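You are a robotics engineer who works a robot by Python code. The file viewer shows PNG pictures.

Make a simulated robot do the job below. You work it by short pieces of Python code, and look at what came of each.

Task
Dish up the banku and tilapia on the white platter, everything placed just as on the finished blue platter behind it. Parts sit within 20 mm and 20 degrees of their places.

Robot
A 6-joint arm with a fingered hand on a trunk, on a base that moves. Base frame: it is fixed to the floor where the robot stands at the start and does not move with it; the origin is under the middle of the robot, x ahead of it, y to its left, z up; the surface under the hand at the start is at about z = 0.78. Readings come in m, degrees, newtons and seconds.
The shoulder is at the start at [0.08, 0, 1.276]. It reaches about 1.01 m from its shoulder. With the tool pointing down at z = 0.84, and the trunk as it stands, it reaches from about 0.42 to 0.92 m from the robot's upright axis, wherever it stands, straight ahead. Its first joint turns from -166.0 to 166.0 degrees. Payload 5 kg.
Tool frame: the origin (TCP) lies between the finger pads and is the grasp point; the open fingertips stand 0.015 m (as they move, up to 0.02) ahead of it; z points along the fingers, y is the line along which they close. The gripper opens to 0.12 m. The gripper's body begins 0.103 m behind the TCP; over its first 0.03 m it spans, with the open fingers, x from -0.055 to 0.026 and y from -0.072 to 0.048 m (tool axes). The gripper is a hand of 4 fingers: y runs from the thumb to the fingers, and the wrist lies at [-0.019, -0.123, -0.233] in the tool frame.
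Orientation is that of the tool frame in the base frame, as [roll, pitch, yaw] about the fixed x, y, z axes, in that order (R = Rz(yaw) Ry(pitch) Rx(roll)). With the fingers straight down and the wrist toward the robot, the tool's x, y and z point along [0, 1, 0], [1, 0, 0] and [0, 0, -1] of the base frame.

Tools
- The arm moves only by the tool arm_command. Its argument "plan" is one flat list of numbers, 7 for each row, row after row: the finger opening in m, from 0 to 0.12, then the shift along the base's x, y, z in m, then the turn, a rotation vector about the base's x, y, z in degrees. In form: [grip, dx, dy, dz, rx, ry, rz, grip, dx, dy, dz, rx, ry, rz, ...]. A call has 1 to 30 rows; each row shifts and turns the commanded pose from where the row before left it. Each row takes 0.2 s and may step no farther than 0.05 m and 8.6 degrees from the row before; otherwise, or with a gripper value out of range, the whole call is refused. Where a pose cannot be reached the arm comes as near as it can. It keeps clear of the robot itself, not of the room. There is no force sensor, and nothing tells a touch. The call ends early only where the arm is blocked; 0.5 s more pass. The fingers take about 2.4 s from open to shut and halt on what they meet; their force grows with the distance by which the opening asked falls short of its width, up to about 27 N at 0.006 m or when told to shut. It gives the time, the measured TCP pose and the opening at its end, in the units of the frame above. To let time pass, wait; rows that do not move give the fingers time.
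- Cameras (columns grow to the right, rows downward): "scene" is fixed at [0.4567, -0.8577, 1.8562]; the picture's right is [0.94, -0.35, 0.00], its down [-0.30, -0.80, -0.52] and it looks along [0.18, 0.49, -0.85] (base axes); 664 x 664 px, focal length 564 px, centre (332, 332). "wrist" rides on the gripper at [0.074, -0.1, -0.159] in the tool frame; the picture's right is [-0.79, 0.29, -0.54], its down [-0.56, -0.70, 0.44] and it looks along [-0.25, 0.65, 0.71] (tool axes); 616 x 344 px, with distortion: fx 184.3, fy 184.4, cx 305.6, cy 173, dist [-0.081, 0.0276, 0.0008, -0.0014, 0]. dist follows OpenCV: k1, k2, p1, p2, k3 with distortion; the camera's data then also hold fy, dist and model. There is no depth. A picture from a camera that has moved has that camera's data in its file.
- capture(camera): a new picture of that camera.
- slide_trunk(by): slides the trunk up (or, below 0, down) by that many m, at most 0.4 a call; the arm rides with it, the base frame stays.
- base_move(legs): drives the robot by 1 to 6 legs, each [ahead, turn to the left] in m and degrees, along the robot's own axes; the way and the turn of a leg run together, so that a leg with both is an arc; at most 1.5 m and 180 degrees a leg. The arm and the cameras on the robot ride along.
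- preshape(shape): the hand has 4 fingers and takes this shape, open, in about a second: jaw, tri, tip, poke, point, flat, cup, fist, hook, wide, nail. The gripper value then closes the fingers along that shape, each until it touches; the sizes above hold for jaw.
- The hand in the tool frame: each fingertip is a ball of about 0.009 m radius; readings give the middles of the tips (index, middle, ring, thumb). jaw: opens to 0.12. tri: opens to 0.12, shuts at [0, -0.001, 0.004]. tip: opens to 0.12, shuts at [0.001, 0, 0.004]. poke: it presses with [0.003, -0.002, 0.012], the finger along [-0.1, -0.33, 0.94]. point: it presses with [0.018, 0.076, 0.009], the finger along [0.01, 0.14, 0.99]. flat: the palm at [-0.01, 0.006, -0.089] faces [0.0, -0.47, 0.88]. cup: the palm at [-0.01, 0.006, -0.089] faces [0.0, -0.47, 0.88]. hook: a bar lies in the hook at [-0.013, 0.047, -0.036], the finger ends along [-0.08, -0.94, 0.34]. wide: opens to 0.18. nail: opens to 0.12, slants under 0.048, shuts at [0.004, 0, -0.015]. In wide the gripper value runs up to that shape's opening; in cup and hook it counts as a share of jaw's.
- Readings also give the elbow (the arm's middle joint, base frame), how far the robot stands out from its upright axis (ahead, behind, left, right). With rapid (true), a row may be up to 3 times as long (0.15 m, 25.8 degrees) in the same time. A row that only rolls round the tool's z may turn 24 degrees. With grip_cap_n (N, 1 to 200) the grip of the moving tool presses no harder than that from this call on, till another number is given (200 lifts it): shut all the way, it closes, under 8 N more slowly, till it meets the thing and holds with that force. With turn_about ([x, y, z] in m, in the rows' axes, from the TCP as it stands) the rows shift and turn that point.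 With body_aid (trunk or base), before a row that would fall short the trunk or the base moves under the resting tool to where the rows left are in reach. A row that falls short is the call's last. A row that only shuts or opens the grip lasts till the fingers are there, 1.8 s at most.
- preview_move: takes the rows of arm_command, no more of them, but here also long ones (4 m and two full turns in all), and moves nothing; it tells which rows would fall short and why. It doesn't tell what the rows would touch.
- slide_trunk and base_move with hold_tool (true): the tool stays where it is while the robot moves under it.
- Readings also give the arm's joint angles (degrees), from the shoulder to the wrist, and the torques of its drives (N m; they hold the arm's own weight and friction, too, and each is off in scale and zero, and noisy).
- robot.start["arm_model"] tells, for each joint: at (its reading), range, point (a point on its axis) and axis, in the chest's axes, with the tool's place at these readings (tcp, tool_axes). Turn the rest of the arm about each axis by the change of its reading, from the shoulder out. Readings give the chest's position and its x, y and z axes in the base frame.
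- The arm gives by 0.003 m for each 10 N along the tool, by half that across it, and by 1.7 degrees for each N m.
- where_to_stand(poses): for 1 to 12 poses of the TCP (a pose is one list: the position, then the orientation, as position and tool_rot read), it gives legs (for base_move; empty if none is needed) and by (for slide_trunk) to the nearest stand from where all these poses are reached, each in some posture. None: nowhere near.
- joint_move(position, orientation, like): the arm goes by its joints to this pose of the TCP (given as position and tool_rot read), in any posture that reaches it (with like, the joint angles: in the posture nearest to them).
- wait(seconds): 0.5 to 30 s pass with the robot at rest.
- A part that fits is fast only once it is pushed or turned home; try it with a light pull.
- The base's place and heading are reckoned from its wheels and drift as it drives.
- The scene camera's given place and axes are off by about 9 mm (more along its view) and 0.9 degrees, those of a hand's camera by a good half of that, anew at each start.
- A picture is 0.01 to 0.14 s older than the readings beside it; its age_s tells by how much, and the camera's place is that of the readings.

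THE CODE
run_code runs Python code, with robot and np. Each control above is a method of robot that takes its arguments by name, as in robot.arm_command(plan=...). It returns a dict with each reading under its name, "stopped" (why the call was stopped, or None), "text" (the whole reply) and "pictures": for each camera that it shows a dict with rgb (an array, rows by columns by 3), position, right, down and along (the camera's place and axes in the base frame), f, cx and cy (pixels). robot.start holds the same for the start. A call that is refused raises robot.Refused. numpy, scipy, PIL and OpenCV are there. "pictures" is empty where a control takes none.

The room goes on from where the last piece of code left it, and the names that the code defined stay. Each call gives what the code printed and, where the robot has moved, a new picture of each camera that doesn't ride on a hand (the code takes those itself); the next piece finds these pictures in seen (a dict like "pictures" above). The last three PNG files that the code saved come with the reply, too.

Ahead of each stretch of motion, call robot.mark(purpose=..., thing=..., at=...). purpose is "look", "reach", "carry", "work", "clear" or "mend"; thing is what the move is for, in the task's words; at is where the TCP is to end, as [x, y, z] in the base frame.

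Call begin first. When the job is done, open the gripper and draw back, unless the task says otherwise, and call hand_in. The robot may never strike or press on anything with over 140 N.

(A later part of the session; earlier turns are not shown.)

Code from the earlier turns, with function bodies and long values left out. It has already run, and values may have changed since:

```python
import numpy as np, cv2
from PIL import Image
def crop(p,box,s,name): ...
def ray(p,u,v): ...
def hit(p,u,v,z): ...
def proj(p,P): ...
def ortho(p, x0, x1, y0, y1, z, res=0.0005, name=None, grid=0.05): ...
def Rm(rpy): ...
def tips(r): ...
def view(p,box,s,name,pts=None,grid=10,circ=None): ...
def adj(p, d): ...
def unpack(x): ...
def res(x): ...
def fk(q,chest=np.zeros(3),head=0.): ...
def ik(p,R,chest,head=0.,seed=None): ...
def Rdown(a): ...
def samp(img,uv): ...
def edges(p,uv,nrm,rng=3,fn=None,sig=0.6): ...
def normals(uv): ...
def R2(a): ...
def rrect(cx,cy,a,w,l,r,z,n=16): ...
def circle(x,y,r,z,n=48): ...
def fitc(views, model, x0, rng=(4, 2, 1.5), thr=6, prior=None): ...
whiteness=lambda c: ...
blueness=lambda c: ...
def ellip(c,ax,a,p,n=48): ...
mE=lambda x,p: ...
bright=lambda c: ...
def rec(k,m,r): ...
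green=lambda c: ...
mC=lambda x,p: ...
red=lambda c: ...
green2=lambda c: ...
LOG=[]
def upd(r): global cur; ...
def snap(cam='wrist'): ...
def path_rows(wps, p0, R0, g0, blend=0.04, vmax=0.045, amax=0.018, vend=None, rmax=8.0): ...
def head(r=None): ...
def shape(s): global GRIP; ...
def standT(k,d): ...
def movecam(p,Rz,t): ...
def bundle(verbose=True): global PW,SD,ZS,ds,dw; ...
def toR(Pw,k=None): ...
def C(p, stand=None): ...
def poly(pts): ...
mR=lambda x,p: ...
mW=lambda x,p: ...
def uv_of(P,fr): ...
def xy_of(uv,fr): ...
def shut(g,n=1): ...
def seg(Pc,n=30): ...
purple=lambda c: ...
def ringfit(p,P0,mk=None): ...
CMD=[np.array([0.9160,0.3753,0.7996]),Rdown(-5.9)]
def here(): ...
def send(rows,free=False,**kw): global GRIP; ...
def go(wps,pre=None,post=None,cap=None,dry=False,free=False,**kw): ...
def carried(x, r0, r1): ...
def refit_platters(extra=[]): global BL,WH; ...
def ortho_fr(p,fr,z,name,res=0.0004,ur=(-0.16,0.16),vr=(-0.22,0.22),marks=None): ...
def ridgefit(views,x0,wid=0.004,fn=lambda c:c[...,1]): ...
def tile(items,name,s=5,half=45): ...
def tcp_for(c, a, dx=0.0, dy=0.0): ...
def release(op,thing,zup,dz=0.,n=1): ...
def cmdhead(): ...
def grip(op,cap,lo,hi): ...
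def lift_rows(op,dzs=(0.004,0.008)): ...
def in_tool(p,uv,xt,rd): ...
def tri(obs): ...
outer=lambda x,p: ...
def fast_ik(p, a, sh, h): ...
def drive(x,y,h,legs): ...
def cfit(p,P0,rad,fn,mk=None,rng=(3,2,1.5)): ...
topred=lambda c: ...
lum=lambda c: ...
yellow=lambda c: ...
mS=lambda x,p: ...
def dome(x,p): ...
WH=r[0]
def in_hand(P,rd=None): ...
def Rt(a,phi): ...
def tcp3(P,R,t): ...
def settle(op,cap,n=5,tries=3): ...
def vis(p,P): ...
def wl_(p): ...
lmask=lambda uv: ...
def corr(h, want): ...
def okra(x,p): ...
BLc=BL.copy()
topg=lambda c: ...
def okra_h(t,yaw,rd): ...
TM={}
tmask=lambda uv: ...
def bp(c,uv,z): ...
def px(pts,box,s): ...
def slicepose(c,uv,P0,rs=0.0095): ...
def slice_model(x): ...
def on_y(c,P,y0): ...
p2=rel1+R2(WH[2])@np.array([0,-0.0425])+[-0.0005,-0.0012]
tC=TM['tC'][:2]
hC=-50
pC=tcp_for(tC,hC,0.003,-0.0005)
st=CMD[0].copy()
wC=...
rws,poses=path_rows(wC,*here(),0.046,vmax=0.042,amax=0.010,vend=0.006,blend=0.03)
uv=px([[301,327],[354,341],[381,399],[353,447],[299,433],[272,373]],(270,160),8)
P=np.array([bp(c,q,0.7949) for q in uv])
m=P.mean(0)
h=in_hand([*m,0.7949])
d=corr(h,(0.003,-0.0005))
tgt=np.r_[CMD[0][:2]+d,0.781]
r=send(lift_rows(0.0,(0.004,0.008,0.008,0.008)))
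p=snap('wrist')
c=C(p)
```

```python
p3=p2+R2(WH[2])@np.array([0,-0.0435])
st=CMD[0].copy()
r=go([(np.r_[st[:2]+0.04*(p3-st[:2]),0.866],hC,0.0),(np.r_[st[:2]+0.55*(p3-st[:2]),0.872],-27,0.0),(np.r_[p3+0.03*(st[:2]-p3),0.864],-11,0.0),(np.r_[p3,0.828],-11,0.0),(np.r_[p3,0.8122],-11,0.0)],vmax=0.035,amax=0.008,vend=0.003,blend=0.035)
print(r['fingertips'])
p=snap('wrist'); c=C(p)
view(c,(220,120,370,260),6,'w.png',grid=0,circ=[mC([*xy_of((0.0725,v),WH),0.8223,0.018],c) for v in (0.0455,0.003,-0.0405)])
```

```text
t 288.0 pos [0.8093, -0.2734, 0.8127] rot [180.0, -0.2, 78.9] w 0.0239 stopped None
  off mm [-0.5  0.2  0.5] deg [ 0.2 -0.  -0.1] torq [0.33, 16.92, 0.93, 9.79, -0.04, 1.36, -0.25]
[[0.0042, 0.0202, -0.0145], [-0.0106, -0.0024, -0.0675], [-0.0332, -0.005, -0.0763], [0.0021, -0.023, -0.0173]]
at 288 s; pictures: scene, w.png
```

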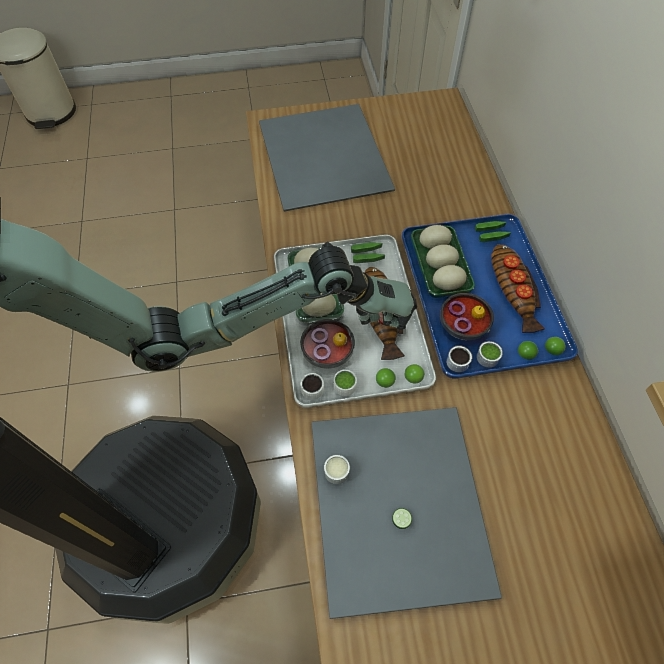

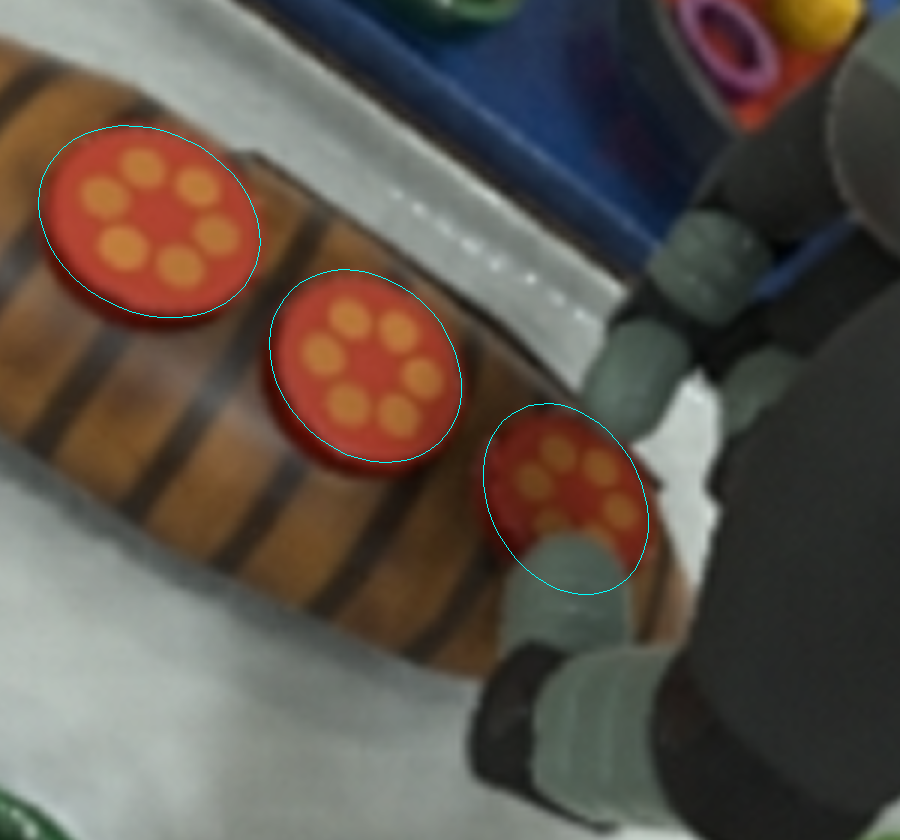

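```python
robot.mark(purpose='clear',thing='tomato slice',at=[0.62,-0.30,1.0])
r=send([[0.046,0,0,0,0,0,0]]+shut(0.046,1),grip_cap_n=9)
print(r['fingertips'])
p=snap('wrist'); c=C(p)
view(c,(220,120,370,260),6,'w.png',grid=0,circ=[mC([*xy_of((0.0725,v),WH),0.8223,0.018],c) for v in (0.0455,0.003,-0.0405)])
# where would a draw-back leave the scene camera a free view of both platters?
st=CMD[0].copy()
for end,hd in [((0.60,-0.42,0.98),-20),((0.62,-0.48,0.98),-25),((0.58,-0.50,0.97),-30)]:
    wE=[(np.r_[st[:2],0.90],-11,0.05),(np.array(end),hd,0.10)]
    go(wE,vmax=0.04,amax=0.010,vend=0.008,blend=0.05,dry=True)
    print(end,proj(C([q for q in LOG if q['cam']=='scene'][-1]),np.array([end,np.array(end)+Rdown(hd)@np.array([-0.019,-0.123,-0.233]),np.array(end)+Rdown(hd)@np.array([0.074,-0.1,-0.159])])).round())
```

```text
t 289.6 pos [0.8105, -0.2731, 0.8108] rot [180.0, -0.2, 78.9] w 0.0471 stopped None
  off mm [ 0.7  0.5 -1.4] deg [ 0.2 -0.  -0.1] torq [-0.27, 18.39, 0.88, 11.6, -0.19, 1.36, -0.2]
[[0.0022, 0.0318, -0.015], [-0.0108, -0.004, -0.0555], [-0.0327, -0.0083, -0.0658], [0.0032, -0.0335, -0.017]]
14 every row is in reach
fingertips at the last pose, as now bent (base frame): [[0.631, -0.428, 0.995], [0.592, -0.429, 1.036], [0.581, -0.448, 1.046], [0.57, -0.406, 0.996]]
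(0.6, -0.42, 0.98) [[315. 371.]
 [221. 307.]
 [249. 284.]]
14 every row is in reach
fingertips at the last pose, as now bent (base frame): [[0.65, -0.49, 0.995], [0.612, -0.488, 1.036], [0.599, -0.506, 1.046], [0.591, -0.463, 0.997]]
(0.62, -0.48, 0.98) [[338. 397.]
 [247. 330.]
 [278. 305.]]
15 every row is in reach
fingertips at the last pose, as now bent (base frame): [[0.609, -0.513, 0.985], [0.571, -0.507, 1.026], [0.557, -0.524, 1.036], [0.553, -0.481, 0.986]]
(0.58, -0.5, 0.97) [[320. 417.]
 [224. 348.]
 [262. 322.]]
at 290 s; pictures: scene, w.png
```

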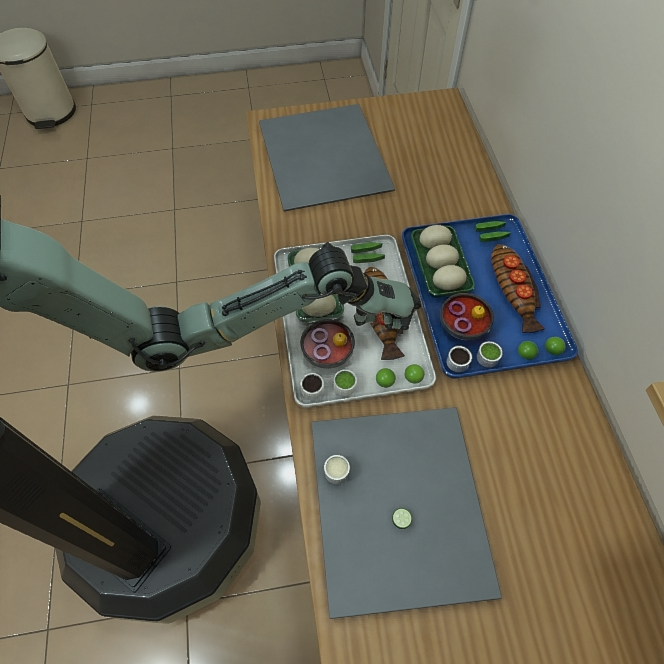

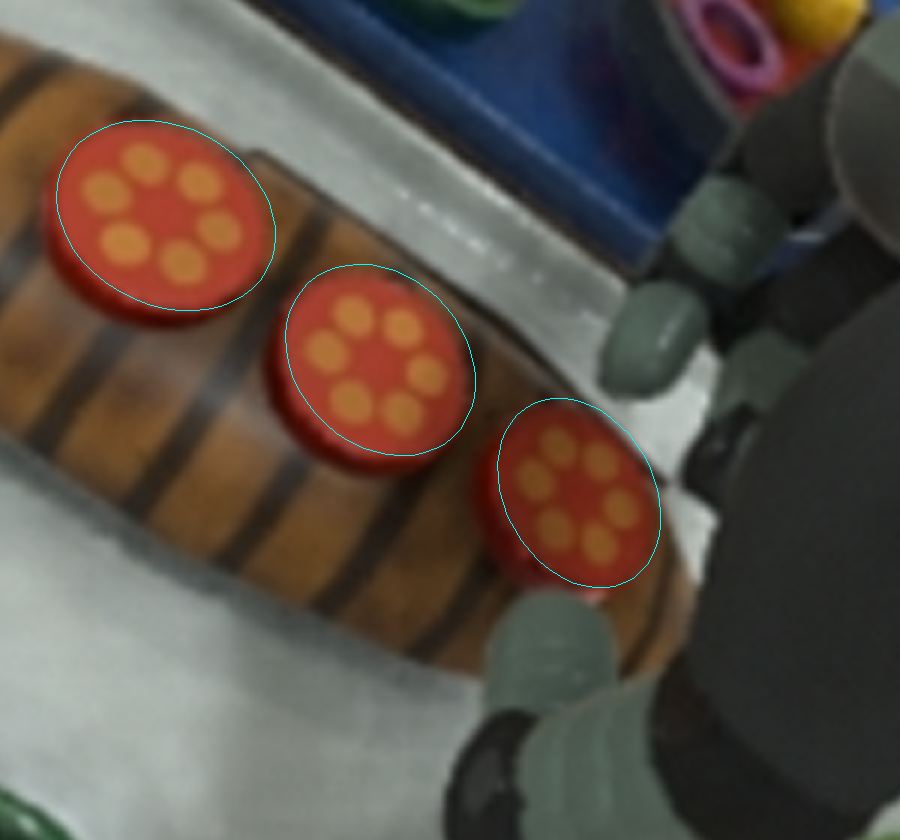

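```python
st=CMD[0].copy(); scC=C([q for q in LOG if q['cam']=='scene'][-1])
ok=None
for end,hd in [((0.53,-0.37,0.98),-14),((0.54,-0.44,0.97),-22),((0.55,-0.53,0.95),-30)]:
    wE=[(np.r_[st[:2],0.865],-11,0.046),(np.r_[st[:2]+0.1*(np.array(end[:2])-st[:2]),0.925],-11,0.06),(np.array(end),hd,0.12)]
    rows,_=path_rows(wE,*here(),0.046,vmax=0.04,amax=0.010,vend=0.008,blend=0.04)
    t=robot.preview_move(plan=[round(float(x),5) for x in rows.ravel()])['text']
    print(end,t[:120],proj(scC,np.array(end)).round())
    if 'every row is in reach' in t: ok=(end,wE); break
robot.mark(purpose='clear',thing='white platter',at=list(ok[0]))
r=go(ok[1],vmax=0.04,amax=0.010,vend=0.008,blend=0.04)
ps=snap('scene'); cs=C(ps)
a=ortho_fr(cs,WH,0.805,None,res=0.0005); b=ortho_fr(cs,BLc,0.805,None,res=0.0005)
Image.fromarray(np.hstack([a,b])).save('o.png')
p=snap('wrist')
Image.fromarray(cv2.resize(p['rgb'],None,fx=2,fy=2,interpolation=cv2.INTER_CUBIC)).save('w.png')
```

```text
(0.53, -0.37, 0.98) would fall short: row 13, 14 (row 13: joint 3, 5 at its end (1 is at the shoulder); short by 0.008 m and 0.0 degrees; th [269. 360.]
(0.54, -0.44, 0.97) every row is in reach
fingertips at the last pose, as now bent (base frame): [[0.571, -0.449, 0.985], [0.532, -0.448, 1. [287. 395.]
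t 293.1 pos [0.5394, -0.4394, 0.9696] rot [179.9, 0.0, 67.9] w 0.1061 stopped None
  off mm [-0.6  0.6 -0.4] deg [-0.  -0.1 -0.1] torq [0.49, 9.19, 1.07, 8.13, 0.07, 1.44, -0.23]
at 293 s; pictures: scene, o.png, w.png
```

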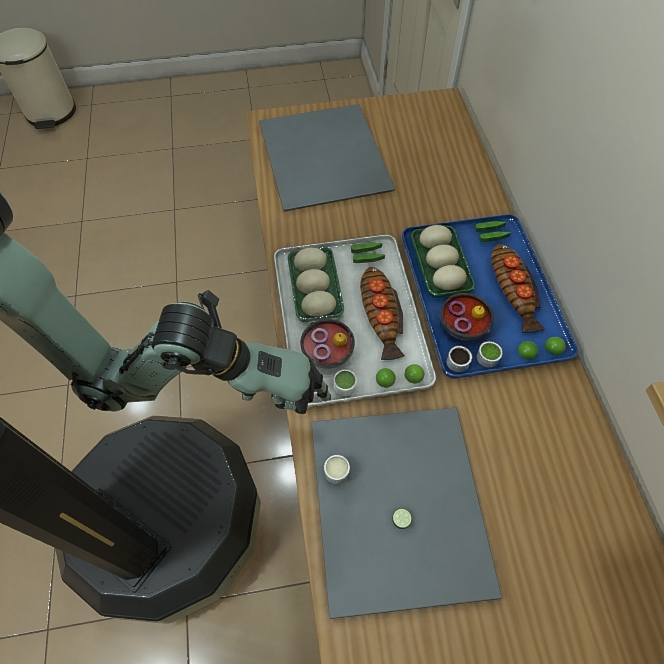

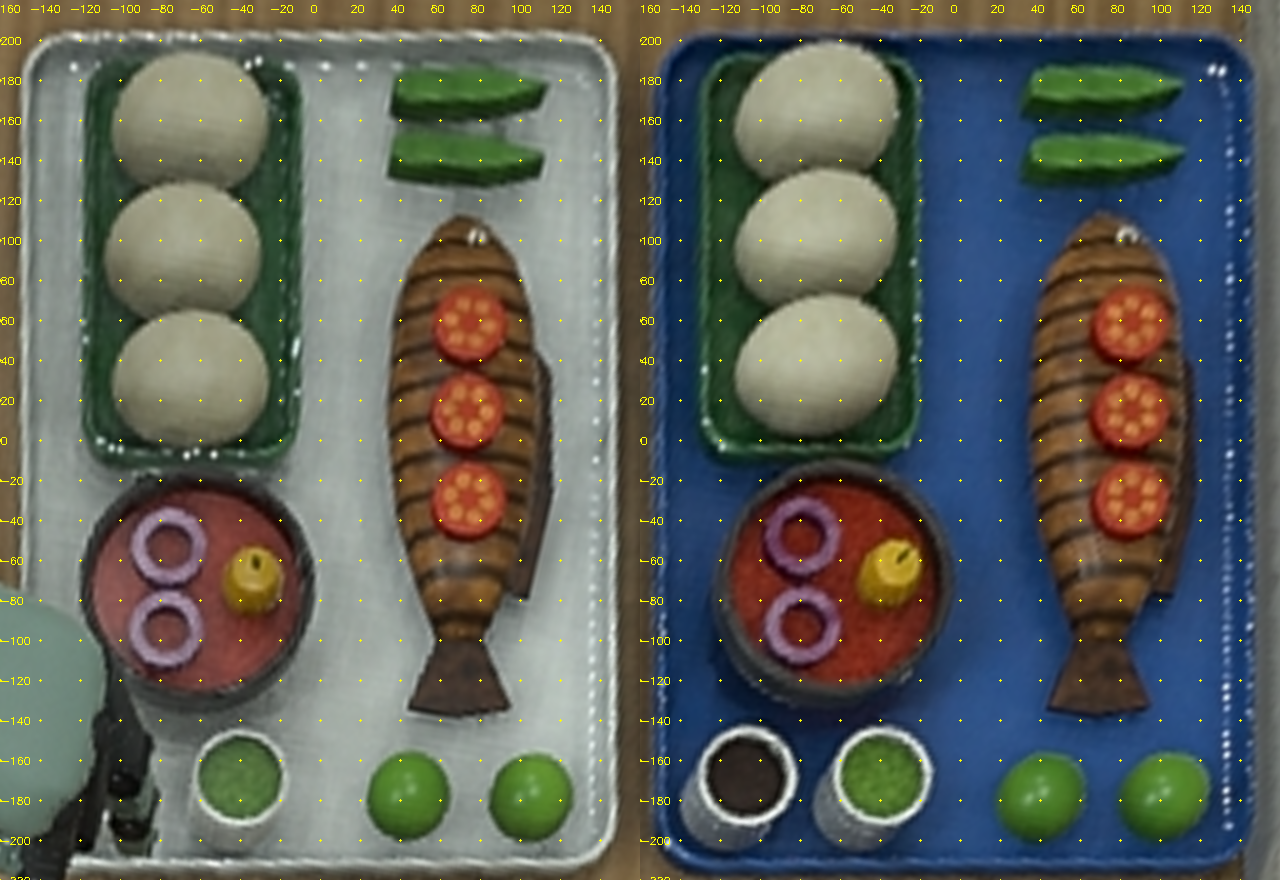

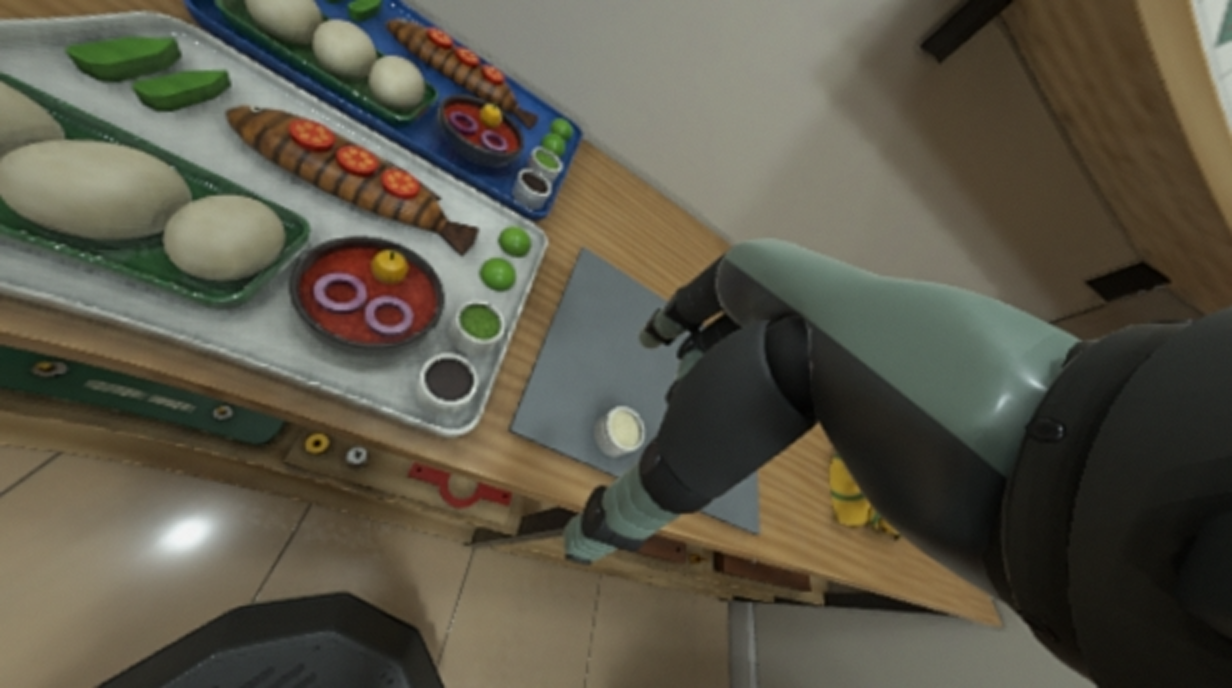

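```python
a=ortho_fr(cs,WH,0.8223,None,res=0.0005); b=ortho_fr(cs,BLc,0.8223,None,res=0.0005)
def reds(im):
    f=im.astype(float); m=((f[...,0]>165)&(f[...,0]>f[...,2]*1.9)).astype(np.uint8); m[:,:400]=0
    m=cv2.morphologyEx(cv2.morphologyEx(m,cv2.MORPH_CLOSE,np.ones((3,3))),cv2.MORPH_OPEN,cv2.getStructuringElement(cv2.MORPH_ELLIPSE,(35,35)))
    n,l,s,cen=cv2.connectedComponentsWithStats(m)
    return np.array([[-0.16+x*0.0005,0.22-y*0.0005] for (x,y),ar in zip(cen[1:],s[1:,4]) if ar>1500])
print(reds(a),reds(b),sep='\n')
s0=robot.start['pictures']['scene']['rgb']
Image.fromarray(np.hstack([s0,ps['rgb']])).save('o.png')
```

```text
[]
[]
at 293 s; pictures: o.png
```

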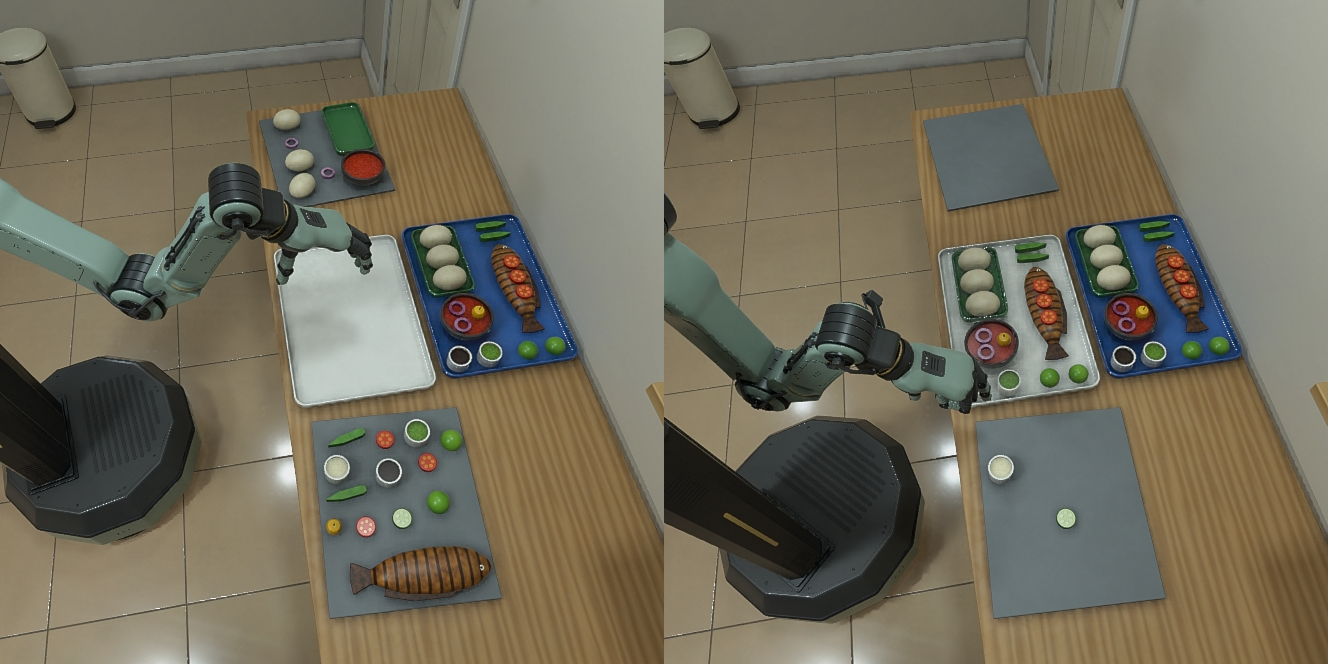

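```python
def cen(im,uv0):
    g=im.astype(float); g=g[...,1]-cv2.GaussianBlur(g[...,1],(0,0),7)
    best=None; a=np.arange(72)*np.pi/36
    for du in np.arange(-.01,.0101,.0005):
        for dv in np.arange(-.01,.0101,.0005):
            u,v=uv0[0]+du,uv0[1]+dv
            x=((u+0.0095*np.cos(a))+0.16)/0.0005; y=(0.22-(v+0.0095*np.sin(a)))/0.0005
            val=g[np.round(y).astype(int),np.round(x).astype(int)]
            s=val.mean()+abs((val*np.exp(6j*a)).mean())
            if best is None or s>best[0]: best=(s,u,v)
    return np.array(best[1:])
for v in (0.0455,0.003,-0.0405):
    w=cen(a,(0.074,v)); bl=cen(b,(0.074,v)); print(w,bl,((w-bl)*1000).round(1))
```

```text
[0.0715 0.0465] [0.077 0.047] [-5.5 -0.5]
[0.069 0.003] [0.0765 0.0035] [-7.5 -0.5]
[ 0.0705 -0.0395] [ 0.0765 -0.0395] [-6.  0.]
at 293 s; pictures: none, as the robot has not moved
```

Request:
hand_in()

```text
Handed in.
```

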